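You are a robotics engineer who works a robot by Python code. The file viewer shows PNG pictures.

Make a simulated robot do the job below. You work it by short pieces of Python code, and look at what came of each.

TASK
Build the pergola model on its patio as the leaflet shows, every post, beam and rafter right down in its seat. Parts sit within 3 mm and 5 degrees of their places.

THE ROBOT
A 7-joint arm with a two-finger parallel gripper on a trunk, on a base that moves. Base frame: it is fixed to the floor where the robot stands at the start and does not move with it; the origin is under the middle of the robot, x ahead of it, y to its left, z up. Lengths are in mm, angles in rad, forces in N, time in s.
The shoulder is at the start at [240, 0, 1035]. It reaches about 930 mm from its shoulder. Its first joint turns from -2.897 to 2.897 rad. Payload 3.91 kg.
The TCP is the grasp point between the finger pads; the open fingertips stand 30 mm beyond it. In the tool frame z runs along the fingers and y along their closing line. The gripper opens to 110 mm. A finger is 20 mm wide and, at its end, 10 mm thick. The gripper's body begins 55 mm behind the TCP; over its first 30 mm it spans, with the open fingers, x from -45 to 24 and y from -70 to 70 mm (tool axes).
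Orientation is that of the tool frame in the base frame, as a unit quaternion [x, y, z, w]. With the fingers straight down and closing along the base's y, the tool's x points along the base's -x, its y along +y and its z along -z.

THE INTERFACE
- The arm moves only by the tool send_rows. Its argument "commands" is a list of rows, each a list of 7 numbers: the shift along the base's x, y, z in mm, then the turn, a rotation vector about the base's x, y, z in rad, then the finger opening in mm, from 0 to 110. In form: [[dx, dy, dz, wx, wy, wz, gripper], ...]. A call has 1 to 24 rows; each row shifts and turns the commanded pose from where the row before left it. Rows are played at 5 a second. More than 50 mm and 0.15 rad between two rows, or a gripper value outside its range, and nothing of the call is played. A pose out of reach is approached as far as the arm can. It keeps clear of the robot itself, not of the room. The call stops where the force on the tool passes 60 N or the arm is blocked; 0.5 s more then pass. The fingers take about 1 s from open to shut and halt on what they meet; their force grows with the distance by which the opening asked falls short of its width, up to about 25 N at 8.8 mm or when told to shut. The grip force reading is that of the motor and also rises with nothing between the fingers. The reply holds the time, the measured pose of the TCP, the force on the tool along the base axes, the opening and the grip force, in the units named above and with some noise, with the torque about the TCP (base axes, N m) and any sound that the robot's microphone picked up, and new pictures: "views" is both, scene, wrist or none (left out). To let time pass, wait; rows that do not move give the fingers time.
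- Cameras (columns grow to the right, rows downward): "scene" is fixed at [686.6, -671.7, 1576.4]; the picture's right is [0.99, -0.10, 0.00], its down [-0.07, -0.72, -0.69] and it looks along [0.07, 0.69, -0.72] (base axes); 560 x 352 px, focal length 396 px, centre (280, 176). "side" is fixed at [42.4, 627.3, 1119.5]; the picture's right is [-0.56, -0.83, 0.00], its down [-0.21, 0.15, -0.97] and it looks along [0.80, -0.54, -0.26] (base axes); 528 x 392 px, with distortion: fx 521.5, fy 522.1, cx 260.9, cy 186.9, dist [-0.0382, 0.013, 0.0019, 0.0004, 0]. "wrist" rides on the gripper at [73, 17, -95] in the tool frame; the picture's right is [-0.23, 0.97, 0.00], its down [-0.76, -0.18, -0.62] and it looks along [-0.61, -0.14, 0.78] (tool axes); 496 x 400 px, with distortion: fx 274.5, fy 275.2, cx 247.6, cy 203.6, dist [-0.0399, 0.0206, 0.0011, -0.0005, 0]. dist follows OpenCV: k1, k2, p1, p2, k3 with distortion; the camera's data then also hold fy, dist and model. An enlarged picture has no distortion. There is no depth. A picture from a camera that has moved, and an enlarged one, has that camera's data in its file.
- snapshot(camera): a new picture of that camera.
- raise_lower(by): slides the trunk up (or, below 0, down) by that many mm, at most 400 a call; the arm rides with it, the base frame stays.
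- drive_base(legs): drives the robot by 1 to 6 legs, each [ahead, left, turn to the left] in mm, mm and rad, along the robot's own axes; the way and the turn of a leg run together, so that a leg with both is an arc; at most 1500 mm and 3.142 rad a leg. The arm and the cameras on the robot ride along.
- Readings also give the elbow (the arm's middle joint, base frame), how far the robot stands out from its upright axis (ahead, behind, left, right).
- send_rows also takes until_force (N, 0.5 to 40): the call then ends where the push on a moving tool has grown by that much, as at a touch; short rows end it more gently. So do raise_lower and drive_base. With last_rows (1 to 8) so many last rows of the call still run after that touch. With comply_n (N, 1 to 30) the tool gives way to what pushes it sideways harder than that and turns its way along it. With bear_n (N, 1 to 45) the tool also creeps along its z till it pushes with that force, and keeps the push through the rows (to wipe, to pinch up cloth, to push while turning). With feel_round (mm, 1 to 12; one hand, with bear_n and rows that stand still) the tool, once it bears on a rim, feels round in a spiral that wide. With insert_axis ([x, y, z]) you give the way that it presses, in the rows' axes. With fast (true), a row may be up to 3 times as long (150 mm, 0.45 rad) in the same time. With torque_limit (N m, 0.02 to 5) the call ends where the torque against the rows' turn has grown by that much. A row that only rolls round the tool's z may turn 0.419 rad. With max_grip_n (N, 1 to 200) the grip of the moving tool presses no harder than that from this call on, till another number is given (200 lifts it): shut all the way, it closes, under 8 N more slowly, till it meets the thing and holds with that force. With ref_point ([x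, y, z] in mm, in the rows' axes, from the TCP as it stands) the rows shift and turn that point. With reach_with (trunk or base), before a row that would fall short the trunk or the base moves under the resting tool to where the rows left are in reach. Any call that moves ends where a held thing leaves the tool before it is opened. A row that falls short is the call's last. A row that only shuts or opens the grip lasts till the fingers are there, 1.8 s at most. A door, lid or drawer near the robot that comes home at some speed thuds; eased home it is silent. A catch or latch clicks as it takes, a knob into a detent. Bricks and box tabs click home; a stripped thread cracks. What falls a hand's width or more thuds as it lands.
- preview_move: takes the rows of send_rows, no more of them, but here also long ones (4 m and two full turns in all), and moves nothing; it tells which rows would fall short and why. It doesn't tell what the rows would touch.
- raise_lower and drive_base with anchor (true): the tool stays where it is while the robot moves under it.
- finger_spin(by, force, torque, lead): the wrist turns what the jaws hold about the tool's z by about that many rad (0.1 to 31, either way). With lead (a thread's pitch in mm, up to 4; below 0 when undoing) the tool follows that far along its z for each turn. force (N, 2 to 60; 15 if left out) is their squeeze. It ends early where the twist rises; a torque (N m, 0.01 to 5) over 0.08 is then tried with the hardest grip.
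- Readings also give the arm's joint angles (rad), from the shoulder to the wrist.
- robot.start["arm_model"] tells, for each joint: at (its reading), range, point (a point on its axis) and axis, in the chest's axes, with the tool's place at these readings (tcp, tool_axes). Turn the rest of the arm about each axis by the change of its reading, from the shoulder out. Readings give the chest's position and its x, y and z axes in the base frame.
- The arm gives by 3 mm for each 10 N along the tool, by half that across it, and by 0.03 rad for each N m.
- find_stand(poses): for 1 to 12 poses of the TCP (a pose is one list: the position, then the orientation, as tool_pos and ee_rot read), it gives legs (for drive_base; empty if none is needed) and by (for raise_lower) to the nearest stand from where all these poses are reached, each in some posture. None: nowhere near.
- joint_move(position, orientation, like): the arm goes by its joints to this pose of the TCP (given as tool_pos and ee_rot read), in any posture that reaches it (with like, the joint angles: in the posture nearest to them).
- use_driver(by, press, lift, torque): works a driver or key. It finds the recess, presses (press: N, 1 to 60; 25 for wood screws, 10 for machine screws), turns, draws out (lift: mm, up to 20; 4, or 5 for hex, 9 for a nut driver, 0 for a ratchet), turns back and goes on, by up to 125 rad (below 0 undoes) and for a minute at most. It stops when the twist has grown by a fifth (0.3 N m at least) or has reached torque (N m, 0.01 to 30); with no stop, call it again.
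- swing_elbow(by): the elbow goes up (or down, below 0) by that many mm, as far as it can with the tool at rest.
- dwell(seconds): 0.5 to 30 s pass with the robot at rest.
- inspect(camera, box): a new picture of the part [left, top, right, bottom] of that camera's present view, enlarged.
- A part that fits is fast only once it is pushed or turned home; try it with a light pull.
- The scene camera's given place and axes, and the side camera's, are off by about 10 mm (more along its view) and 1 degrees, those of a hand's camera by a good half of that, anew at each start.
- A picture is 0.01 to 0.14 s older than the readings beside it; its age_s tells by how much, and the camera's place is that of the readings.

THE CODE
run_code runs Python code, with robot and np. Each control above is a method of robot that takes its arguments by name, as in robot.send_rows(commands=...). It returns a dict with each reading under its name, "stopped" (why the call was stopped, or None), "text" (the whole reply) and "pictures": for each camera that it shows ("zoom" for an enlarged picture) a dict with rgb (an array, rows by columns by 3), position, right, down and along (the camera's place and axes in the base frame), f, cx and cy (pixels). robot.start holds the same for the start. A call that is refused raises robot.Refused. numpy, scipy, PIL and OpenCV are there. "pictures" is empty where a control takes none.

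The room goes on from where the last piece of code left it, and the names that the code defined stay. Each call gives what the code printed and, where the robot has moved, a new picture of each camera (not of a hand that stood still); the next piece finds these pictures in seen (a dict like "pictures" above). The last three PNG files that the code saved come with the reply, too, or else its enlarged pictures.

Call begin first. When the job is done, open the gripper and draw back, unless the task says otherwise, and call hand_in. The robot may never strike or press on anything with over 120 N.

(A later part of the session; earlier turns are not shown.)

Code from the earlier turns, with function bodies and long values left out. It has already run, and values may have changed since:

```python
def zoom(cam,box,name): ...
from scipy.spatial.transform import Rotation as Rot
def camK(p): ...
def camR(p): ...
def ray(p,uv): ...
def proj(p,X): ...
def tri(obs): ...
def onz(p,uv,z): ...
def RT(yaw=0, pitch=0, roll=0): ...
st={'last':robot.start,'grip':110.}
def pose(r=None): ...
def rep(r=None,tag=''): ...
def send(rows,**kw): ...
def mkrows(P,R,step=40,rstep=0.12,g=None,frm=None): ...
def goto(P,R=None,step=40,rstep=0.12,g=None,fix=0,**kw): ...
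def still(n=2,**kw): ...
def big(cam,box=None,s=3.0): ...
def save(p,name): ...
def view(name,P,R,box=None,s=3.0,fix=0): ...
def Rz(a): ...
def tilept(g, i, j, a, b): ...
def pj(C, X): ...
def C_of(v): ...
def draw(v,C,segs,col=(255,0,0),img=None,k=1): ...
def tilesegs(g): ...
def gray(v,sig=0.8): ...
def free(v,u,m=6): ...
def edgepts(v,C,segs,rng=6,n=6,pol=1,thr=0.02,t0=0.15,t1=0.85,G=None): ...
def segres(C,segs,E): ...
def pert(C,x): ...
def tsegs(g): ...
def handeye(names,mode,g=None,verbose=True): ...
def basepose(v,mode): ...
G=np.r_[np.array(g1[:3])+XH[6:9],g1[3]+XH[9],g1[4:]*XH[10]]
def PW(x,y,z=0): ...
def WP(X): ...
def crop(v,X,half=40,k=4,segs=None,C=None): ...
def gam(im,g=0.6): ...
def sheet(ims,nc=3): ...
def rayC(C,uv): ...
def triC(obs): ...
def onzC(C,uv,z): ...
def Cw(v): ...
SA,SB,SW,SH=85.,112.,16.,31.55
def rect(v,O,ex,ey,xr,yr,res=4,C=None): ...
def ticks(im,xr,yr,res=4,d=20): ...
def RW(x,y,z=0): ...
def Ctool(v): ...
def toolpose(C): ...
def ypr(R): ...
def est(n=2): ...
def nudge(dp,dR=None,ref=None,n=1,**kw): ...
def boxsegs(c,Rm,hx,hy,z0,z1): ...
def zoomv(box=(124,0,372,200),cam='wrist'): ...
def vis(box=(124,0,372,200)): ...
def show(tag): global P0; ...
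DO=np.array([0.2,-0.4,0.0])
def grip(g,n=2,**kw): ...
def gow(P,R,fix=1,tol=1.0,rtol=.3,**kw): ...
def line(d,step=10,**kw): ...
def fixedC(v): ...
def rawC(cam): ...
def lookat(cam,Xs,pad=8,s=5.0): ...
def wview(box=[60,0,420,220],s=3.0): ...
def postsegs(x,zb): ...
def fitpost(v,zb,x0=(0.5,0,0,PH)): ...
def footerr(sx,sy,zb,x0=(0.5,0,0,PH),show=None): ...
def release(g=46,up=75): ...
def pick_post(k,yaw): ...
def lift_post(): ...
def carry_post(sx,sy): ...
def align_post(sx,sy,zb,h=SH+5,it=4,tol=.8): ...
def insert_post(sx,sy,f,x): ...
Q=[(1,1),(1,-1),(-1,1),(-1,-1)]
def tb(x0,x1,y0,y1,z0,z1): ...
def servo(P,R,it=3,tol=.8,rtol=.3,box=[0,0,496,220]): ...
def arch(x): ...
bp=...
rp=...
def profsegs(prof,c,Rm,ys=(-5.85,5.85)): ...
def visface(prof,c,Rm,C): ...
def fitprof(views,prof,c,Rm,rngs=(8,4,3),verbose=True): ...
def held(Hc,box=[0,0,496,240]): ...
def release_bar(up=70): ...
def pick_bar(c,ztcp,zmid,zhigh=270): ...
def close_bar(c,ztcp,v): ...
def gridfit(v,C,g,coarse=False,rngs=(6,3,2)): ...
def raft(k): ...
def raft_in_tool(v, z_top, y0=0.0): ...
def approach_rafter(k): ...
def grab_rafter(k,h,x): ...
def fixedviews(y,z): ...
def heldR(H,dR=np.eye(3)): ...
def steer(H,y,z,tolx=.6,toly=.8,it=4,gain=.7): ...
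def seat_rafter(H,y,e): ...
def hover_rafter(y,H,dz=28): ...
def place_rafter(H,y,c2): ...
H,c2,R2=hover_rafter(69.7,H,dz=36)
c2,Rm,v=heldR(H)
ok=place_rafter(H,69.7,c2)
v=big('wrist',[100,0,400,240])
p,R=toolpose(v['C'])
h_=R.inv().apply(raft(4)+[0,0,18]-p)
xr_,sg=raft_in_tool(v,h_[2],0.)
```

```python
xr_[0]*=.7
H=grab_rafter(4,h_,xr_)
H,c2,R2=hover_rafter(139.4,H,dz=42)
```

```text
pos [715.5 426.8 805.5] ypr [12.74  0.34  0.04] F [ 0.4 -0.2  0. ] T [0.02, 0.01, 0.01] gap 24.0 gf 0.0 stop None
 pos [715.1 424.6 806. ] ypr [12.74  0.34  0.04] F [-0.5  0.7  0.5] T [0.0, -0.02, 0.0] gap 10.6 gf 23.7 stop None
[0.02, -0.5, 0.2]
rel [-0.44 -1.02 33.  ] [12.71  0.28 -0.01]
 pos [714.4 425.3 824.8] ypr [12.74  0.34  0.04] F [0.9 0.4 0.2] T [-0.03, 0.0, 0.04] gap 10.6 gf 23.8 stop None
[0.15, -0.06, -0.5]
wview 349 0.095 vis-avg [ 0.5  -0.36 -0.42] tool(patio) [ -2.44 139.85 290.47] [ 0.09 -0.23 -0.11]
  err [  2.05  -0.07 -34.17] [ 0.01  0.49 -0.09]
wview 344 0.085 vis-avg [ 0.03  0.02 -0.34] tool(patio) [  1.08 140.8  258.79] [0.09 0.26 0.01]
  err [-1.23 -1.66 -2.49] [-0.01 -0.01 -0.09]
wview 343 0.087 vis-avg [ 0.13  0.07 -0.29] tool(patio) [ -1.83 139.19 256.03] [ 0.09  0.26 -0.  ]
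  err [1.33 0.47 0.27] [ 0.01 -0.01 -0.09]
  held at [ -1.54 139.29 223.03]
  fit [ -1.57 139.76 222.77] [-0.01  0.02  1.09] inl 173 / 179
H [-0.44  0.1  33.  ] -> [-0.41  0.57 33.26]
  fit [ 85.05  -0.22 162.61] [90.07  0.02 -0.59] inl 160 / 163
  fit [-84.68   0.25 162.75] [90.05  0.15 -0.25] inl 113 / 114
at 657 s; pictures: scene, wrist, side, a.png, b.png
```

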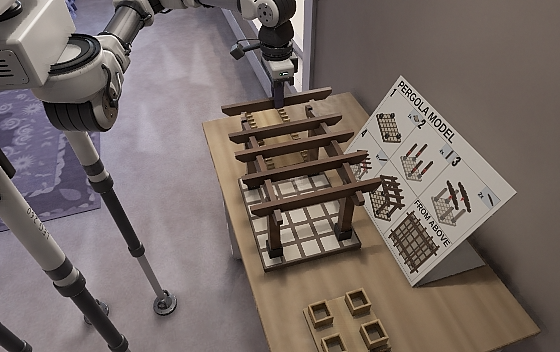

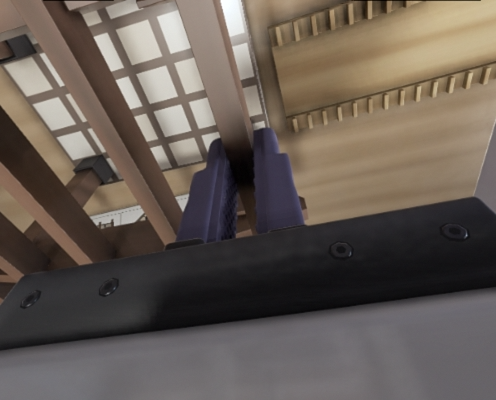

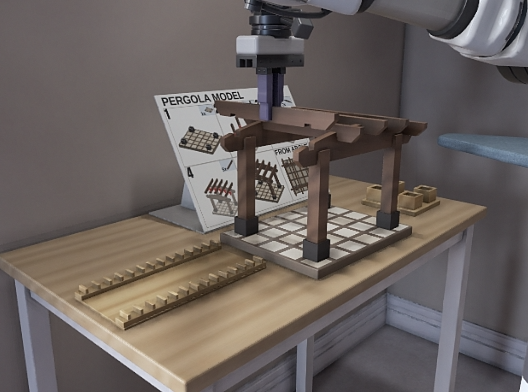

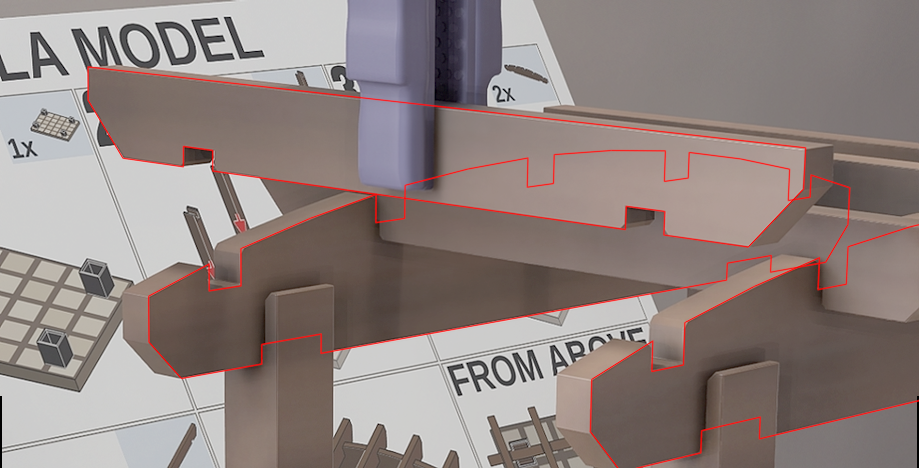

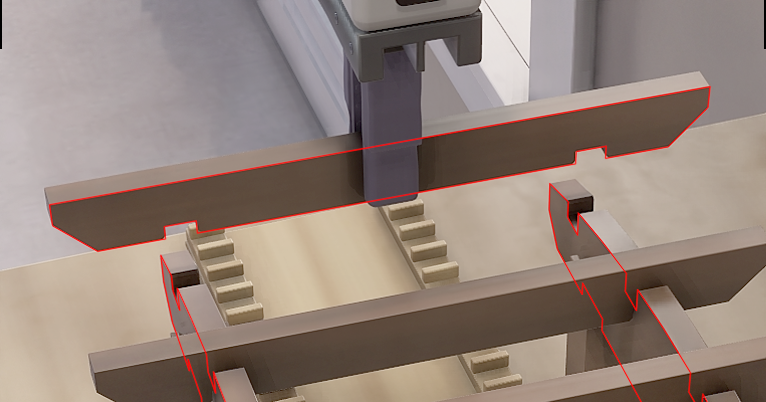

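```python
ok=place_rafter(H,139.4,c2)
if ok:
    release_bar(100)
```

```text
wview 310 0.092 vis-avg [ 0.65 -0.45 -0.19] tool(patio) [ -0.54 138.96 234.27] [0.08 0.26 0.  ]
  held at [ -0.29 139.21 201.01] [0.08 0.26 0.  ]
 pos [ 739.9  133.4 1004.9] ypr [10.78  0.34  0.03] F [-0.6  0.7  0.5] T [-0.03, 0.05, -0.02] gap 10.6 gf 24.0 stop None
[-0.16, 0.33, -0.43]
wview 299 0.079 vis-avg [-0.01 -1.01  0.05] tool(patio) [ -0.42 139.16 223.83] [0.05 0.24 0.  ]
  held at [ -0.16 139.41 190.57] [0.05 0.24 0.  ]
 pos [739.9 132.9 996.5] ypr [10.78  0.34  0.03] F [ 0.6 -0.4  0.4] T [0.01, -0.01, 0.01] gap 10.6 gf 23.9 stop stopped in row 9: the force on the tool changed by as much as was asked; the commanded pose now lies on the row's line, as far along as the tool got
[-0.1, 0.11, 0.18] [0.0, -0.03, 0.0]
wview 298 0.072 vis-avg [ 0.15  0.18 -0.13] tool(patio) [ -1.   139.71 215.16] [ 0.09  0.24 -0.01]
  held at [ -0.73 139.95 181.9 ] [ 0.09  0.24 -0.01]
  fit [ -0.7  140.08 181.93] [-0.    0.05  0.61] inl 153 / 168
seated True
released pos [ 740.4  131.9 1096.6] ypr [10.78  0.23  0.02] F [-0.1  0.   0.5] T [-0.02, 0.03, 0.02] gap 23.9 gf 0.0 stop None
at 672 s; pictures: scene, wrist, side, a.png, b.png
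```

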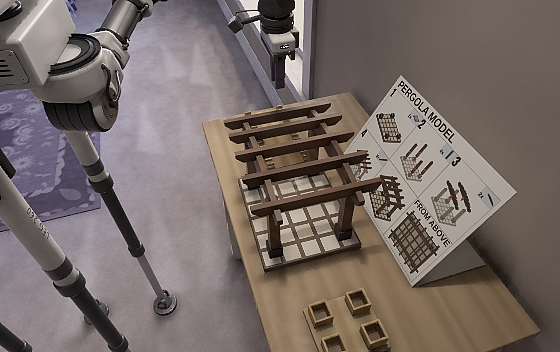

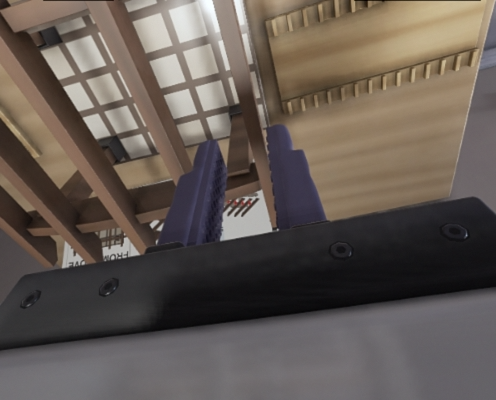

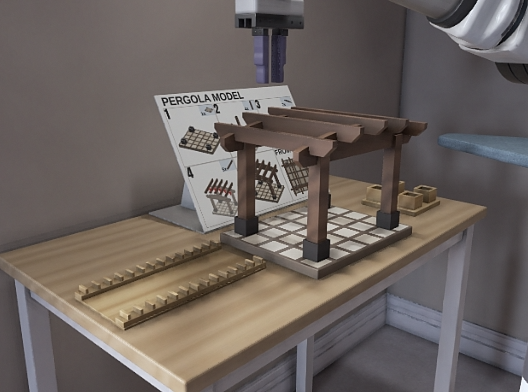

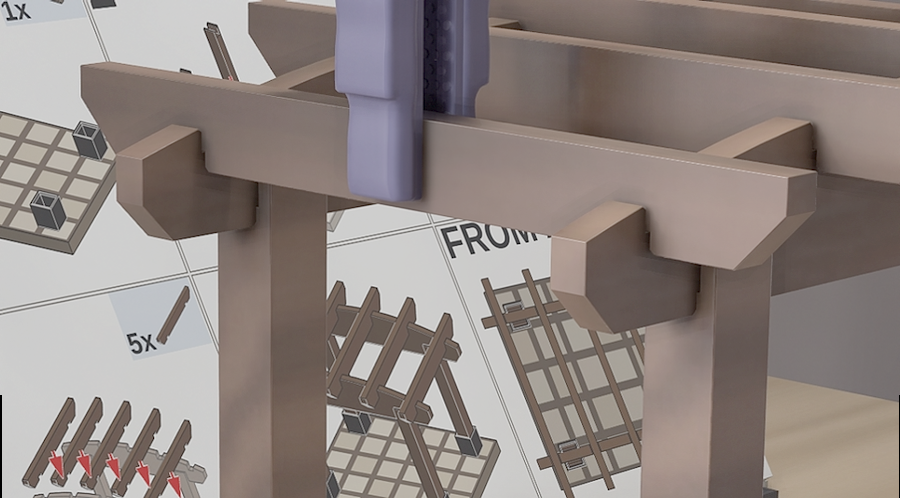

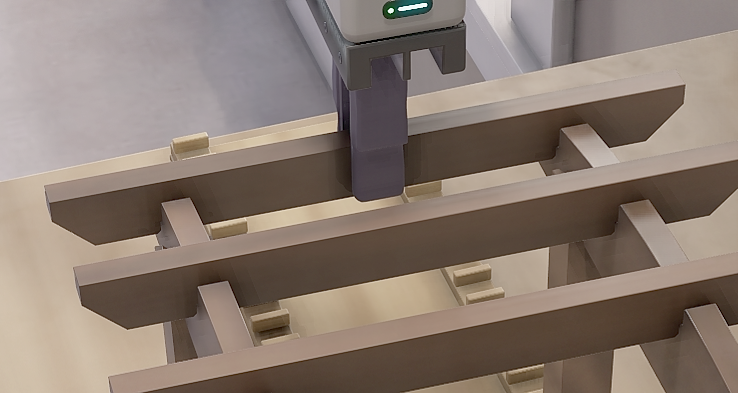

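```python
line([0,0,60],step=30);grip(110,4)
goto(PW(10,0,460)-DO,RT(G[3],14));still(3);vb=wview([0,0,496,280])
goto(PW(0,-40,470)-DO,RT(G[3]+90,14));still(3);va=wview([0,0,496,280])
Xs=[PW(a*140,b*175,z) for a,b in Q for z in(-15,230)]
vs=lookat('side',Xs,4,5);vc=lookat('scene',Xs,4,5)
YS=[139.4,69.7,0,-69.7,-139.4];RZ2={0:199.4,69.7:194.9,139.4:181.7}
print('rafters')
for y in YS:
    print(y,RZ2[abs(y)],end='');fitprof([vs,vc,va,vb],rp,PW(0,y,RZ2[abs(y)]),Rz(G[3]),rngs=(7,4,2))
print('beams')
for sx in(1,-1): fitprof([vs,vc,va,vb],bp,PW(sx*85,0,162.5),Rz(G[3]+90),rngs=(6,3,2))
def allsegs(C): return sum([visface(rp,PW(0,y,RZ2[abs(y)]),Rz(G[3]),C) for y in YS],[])+sum([visface(bp,PW(sx*85,0,162.5),Rz(G[3]+90),C) for sx in(1,-1)],[])
ps=sum([boxsegs(PW(a*SA,b*SB,0),Rz(G[3]),11.8,11.8,SH,184.7)[8:] for a,b in Q],[])
save(draw(vs,vs['C'],ps,(0,255,0),img=draw(vs,vs['C'],allsegs(vs['C']),img=gam(vs['rgb']))),'a.png')
save(draw(vc,vc['C'],ps,(0,255,0),img=draw(vc,vc['C'],allsegs(vc['C']),img=gam(vc['rgb']))),'b.png')
save(gam(vb['rgb']),'c.png')
C,E,rms=gridfit(vc,vc['C'],G);print('patio shift seen by scene camera (px)',np.abs(pj(C,np.array([PW(a*120,b*150) for a,b in Q]))-pj(vc['C'],np.array([PW(a*120,b*150) for a,b in Q]))).max())
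```

```text
wview 456 0.12 vis-avg [-0.8   0.03 -0.87] tool(patio) [  8.97   1.31 457.23] [ 0.12 13.74  0.11]
wview 432 0.101 vis-avg [-0.69  0.46 -0.67] tool(patio) [ -1.36 -38.62 470.94] [90.02 13.93  0.06]
rafters
139.4 181.7  fit [ -0.59 139.97 181.84] [-0.03  0.04  0.64] inl 295 / 298
69.7 194.9  fit [ -0.49  69.59 195.11] [-0.06  0.04  0.27] inl 326 / 333
0 199.4  fit [ -0.46   0.23 199.6 ] [-0.15  0.03  0.5 ] inl 263 / 265
-69.7 194.9  fit [ -0.19 -69.36 195.3 ] [-0.05  0.02  0.32] inl 302 / 314
-139.4 181.7  fit [   0.17 -139.81  182.06] [-0.1   0.02  0.01] inl 286 / 292
beams
  fit [ 84.91  -0.19 162.32] [90.02 -0.03 -0.26] inl 423 / 437
  fit [-84.83  -0.24 162.58] [89.95  0.03  0.05] inl 432 / 451
patio shift seen by scene camera (px) 0.1135642695048773
at 681 s; pictures: scene, wrist, side, a.png, b.png, c.png
```

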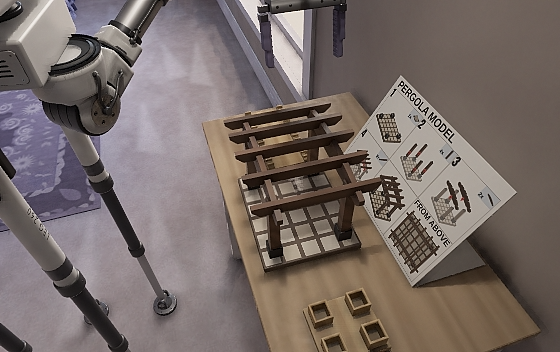

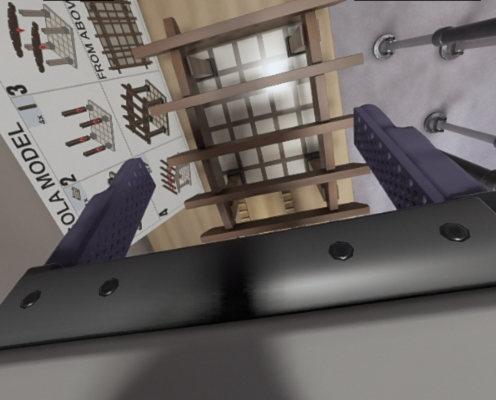

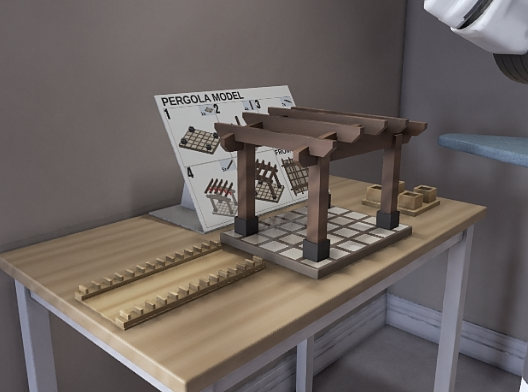

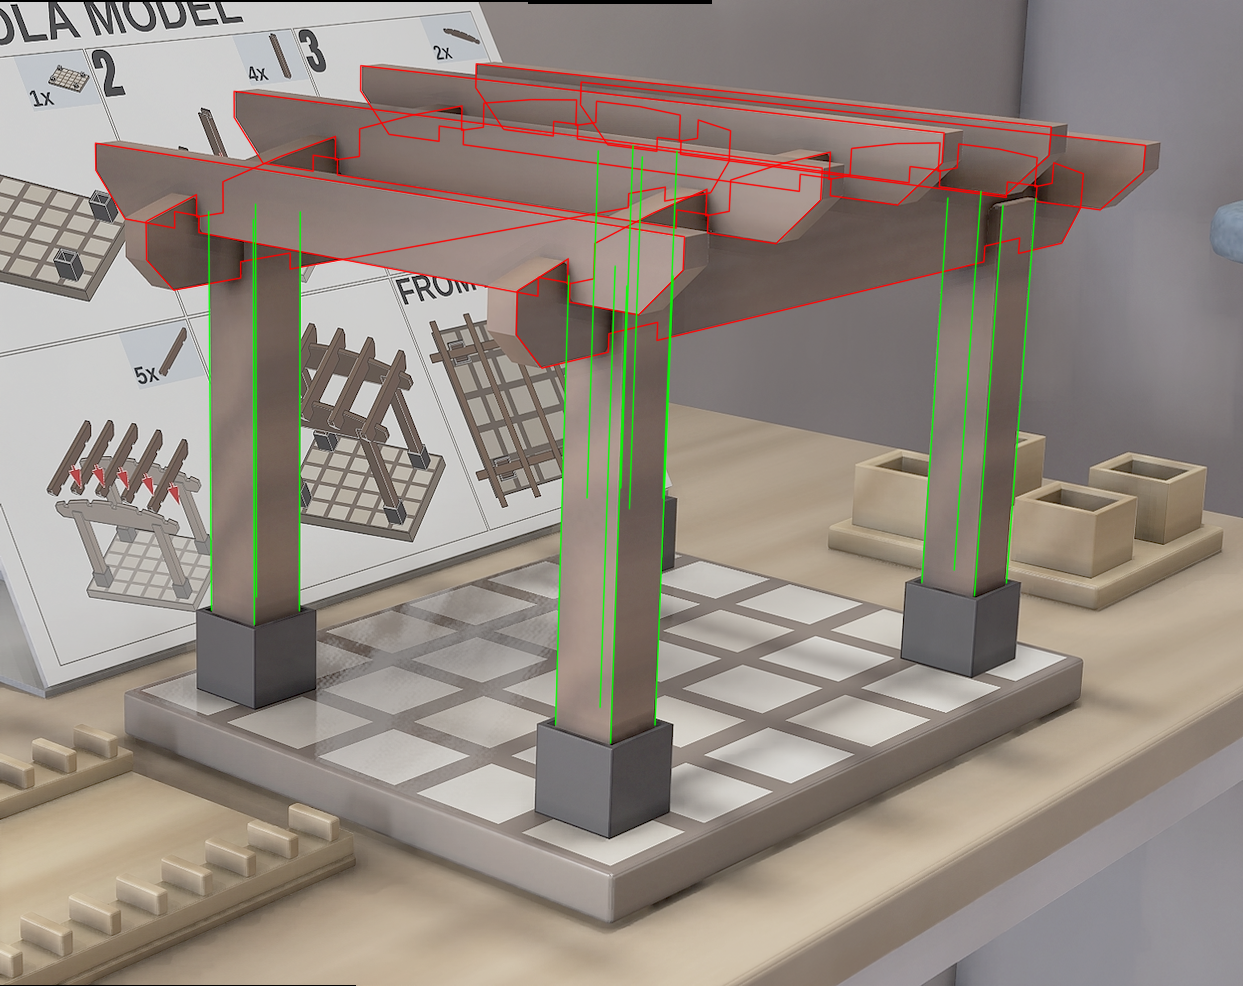

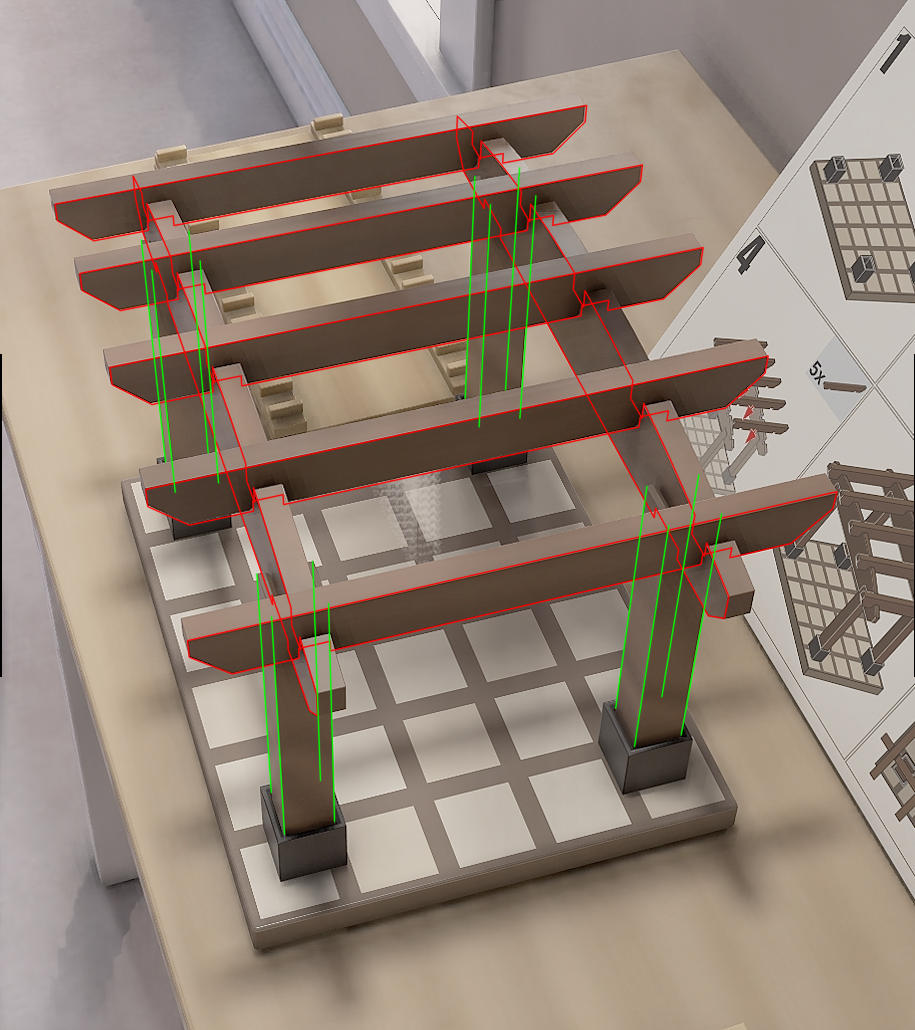

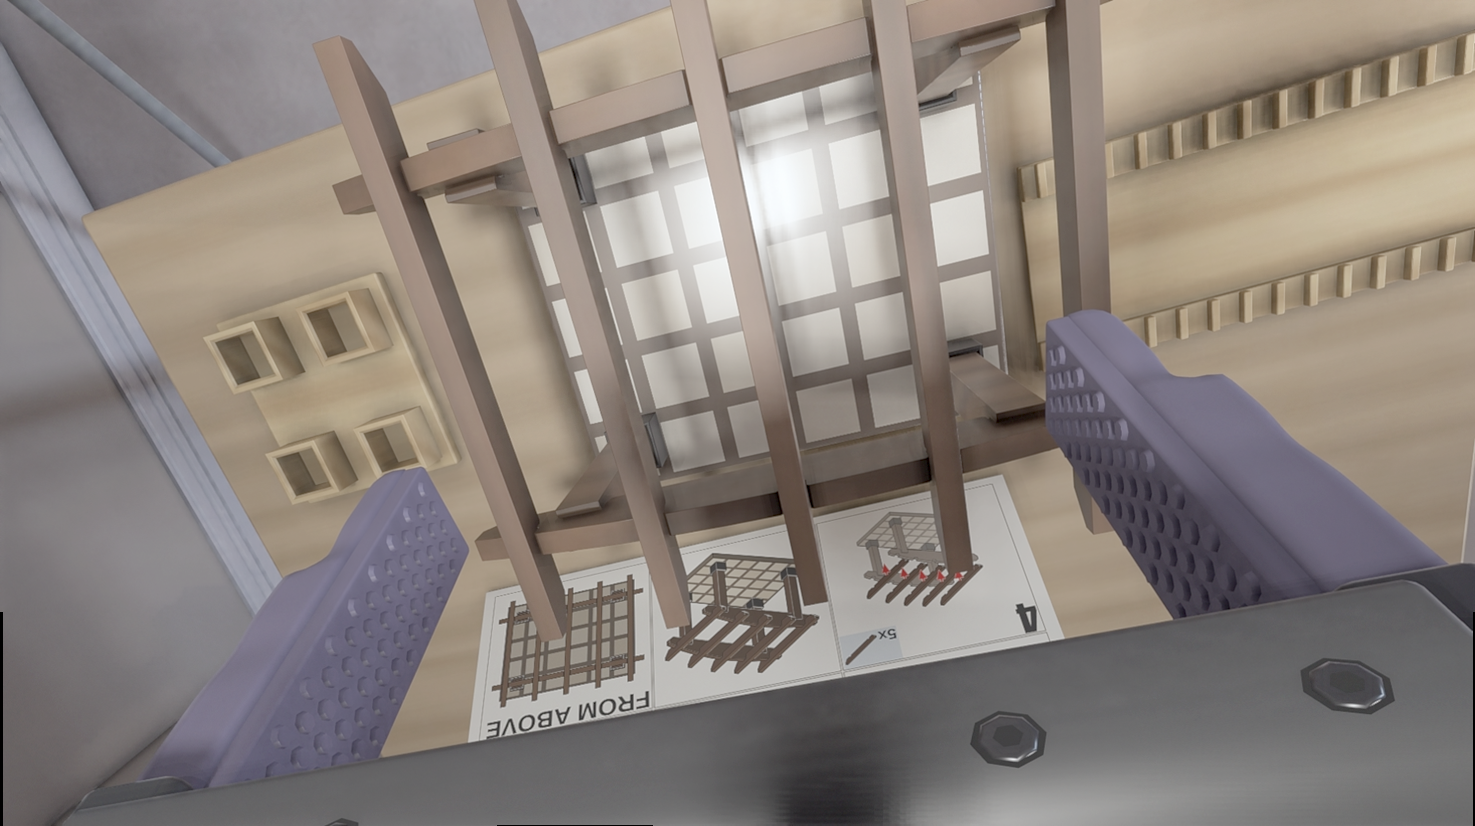

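```python
goto([670,0,1260],RT(0,0),step=30,g=110)
r=robot.dwell(seconds=3);st['last']=r;rep()
vs=lookat('side',Xs,4,5);vc=lookat('scene',Xs,4,5)
for y in YS: fitprof([vs,vc],rp,PW(0,y,RZ2[abs(y)]),Rz(G[3]),rngs=(3,2))
save(gam(vs['rgb']),'a.png')
```

```text
pos [ 668.5    0.  1262. ] ypr [-0.11  0.23  0.11] F [ 0.6  0.3 -0.5] T [0.02, 0.04, 0.01] gap 109.8 gf 0.1 stop None
  fit [ -0.67 140.09 181.85] [-0.02  0.05  0.59] inl 163 / 166
  fit [ -0.55  69.95 195.05] [-0.08  0.04  0.79] inl 168 / 172
  fit [ -0.5    1.01 199.14] [-0.17  0.06  1.34] inl 134 / 138
  fit [ -0.12 -68.76 194.74] [-0.13 -0.02  0.86] inl 133 / 135
  fit [   0.11 -138.99  181.16] [0.13 0.35 0.91] inl 126 / 130
at 687 s; pictures: scene, wrist, side, a.png
```

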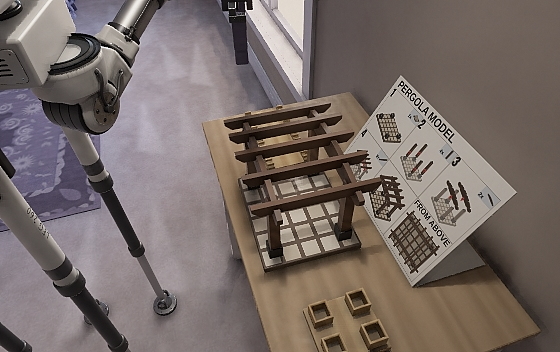

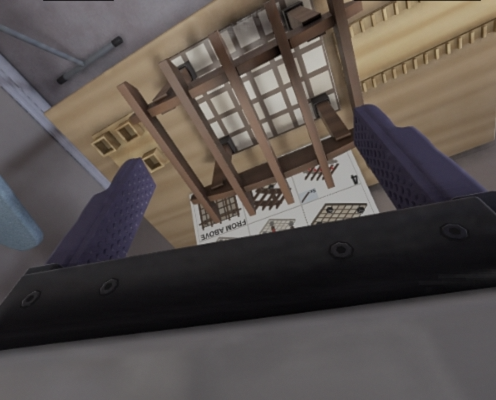

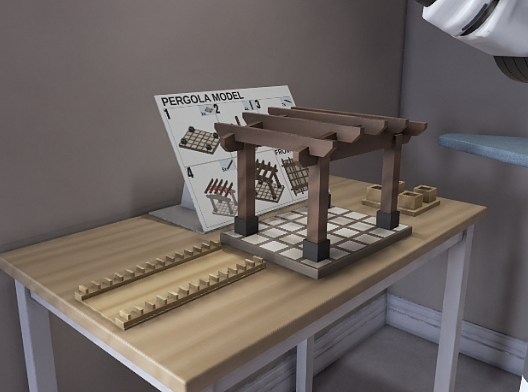

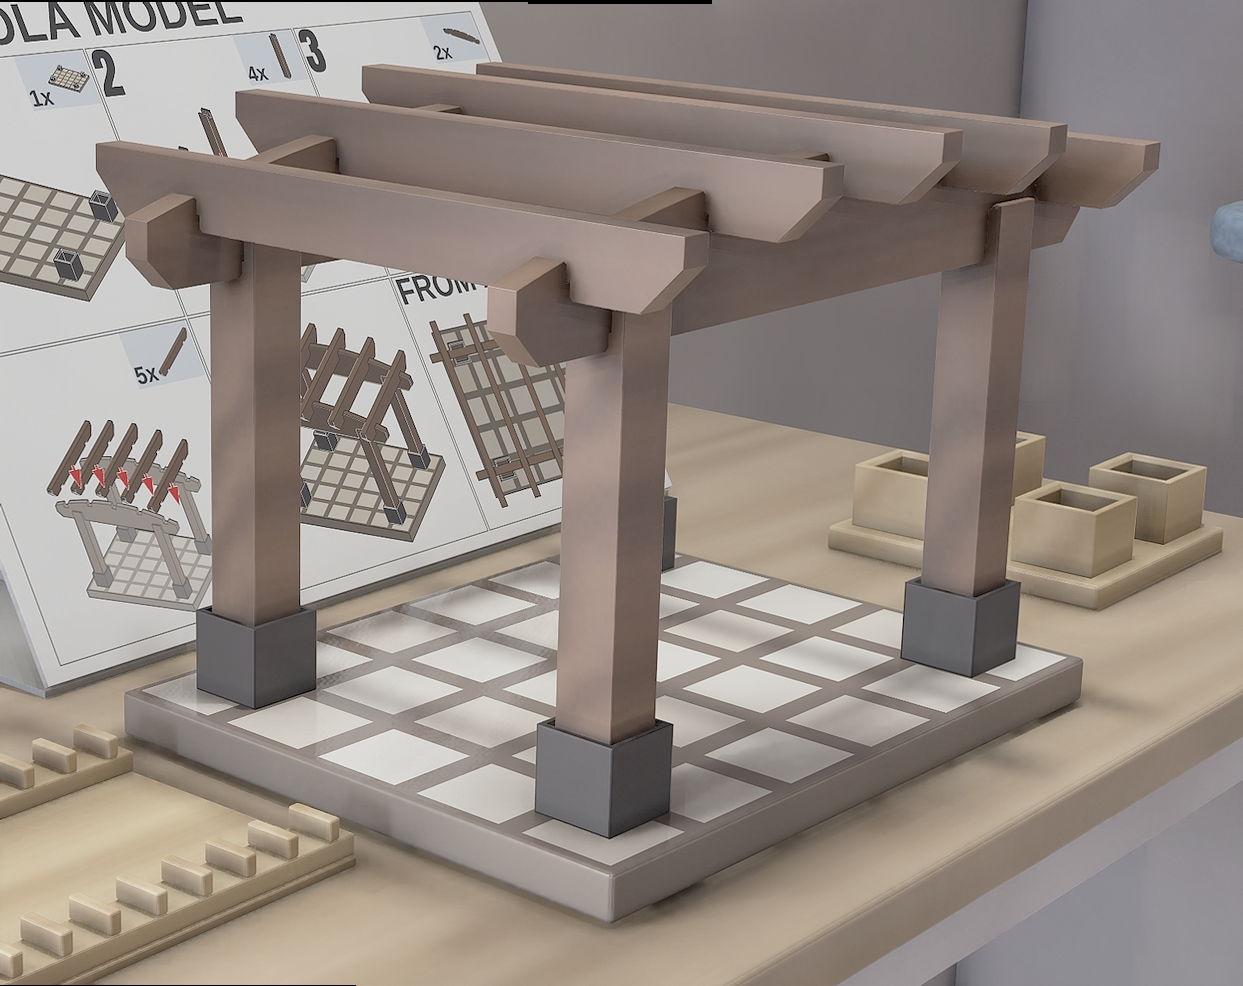

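Request:
hand_in()

```text
Handed in.
```

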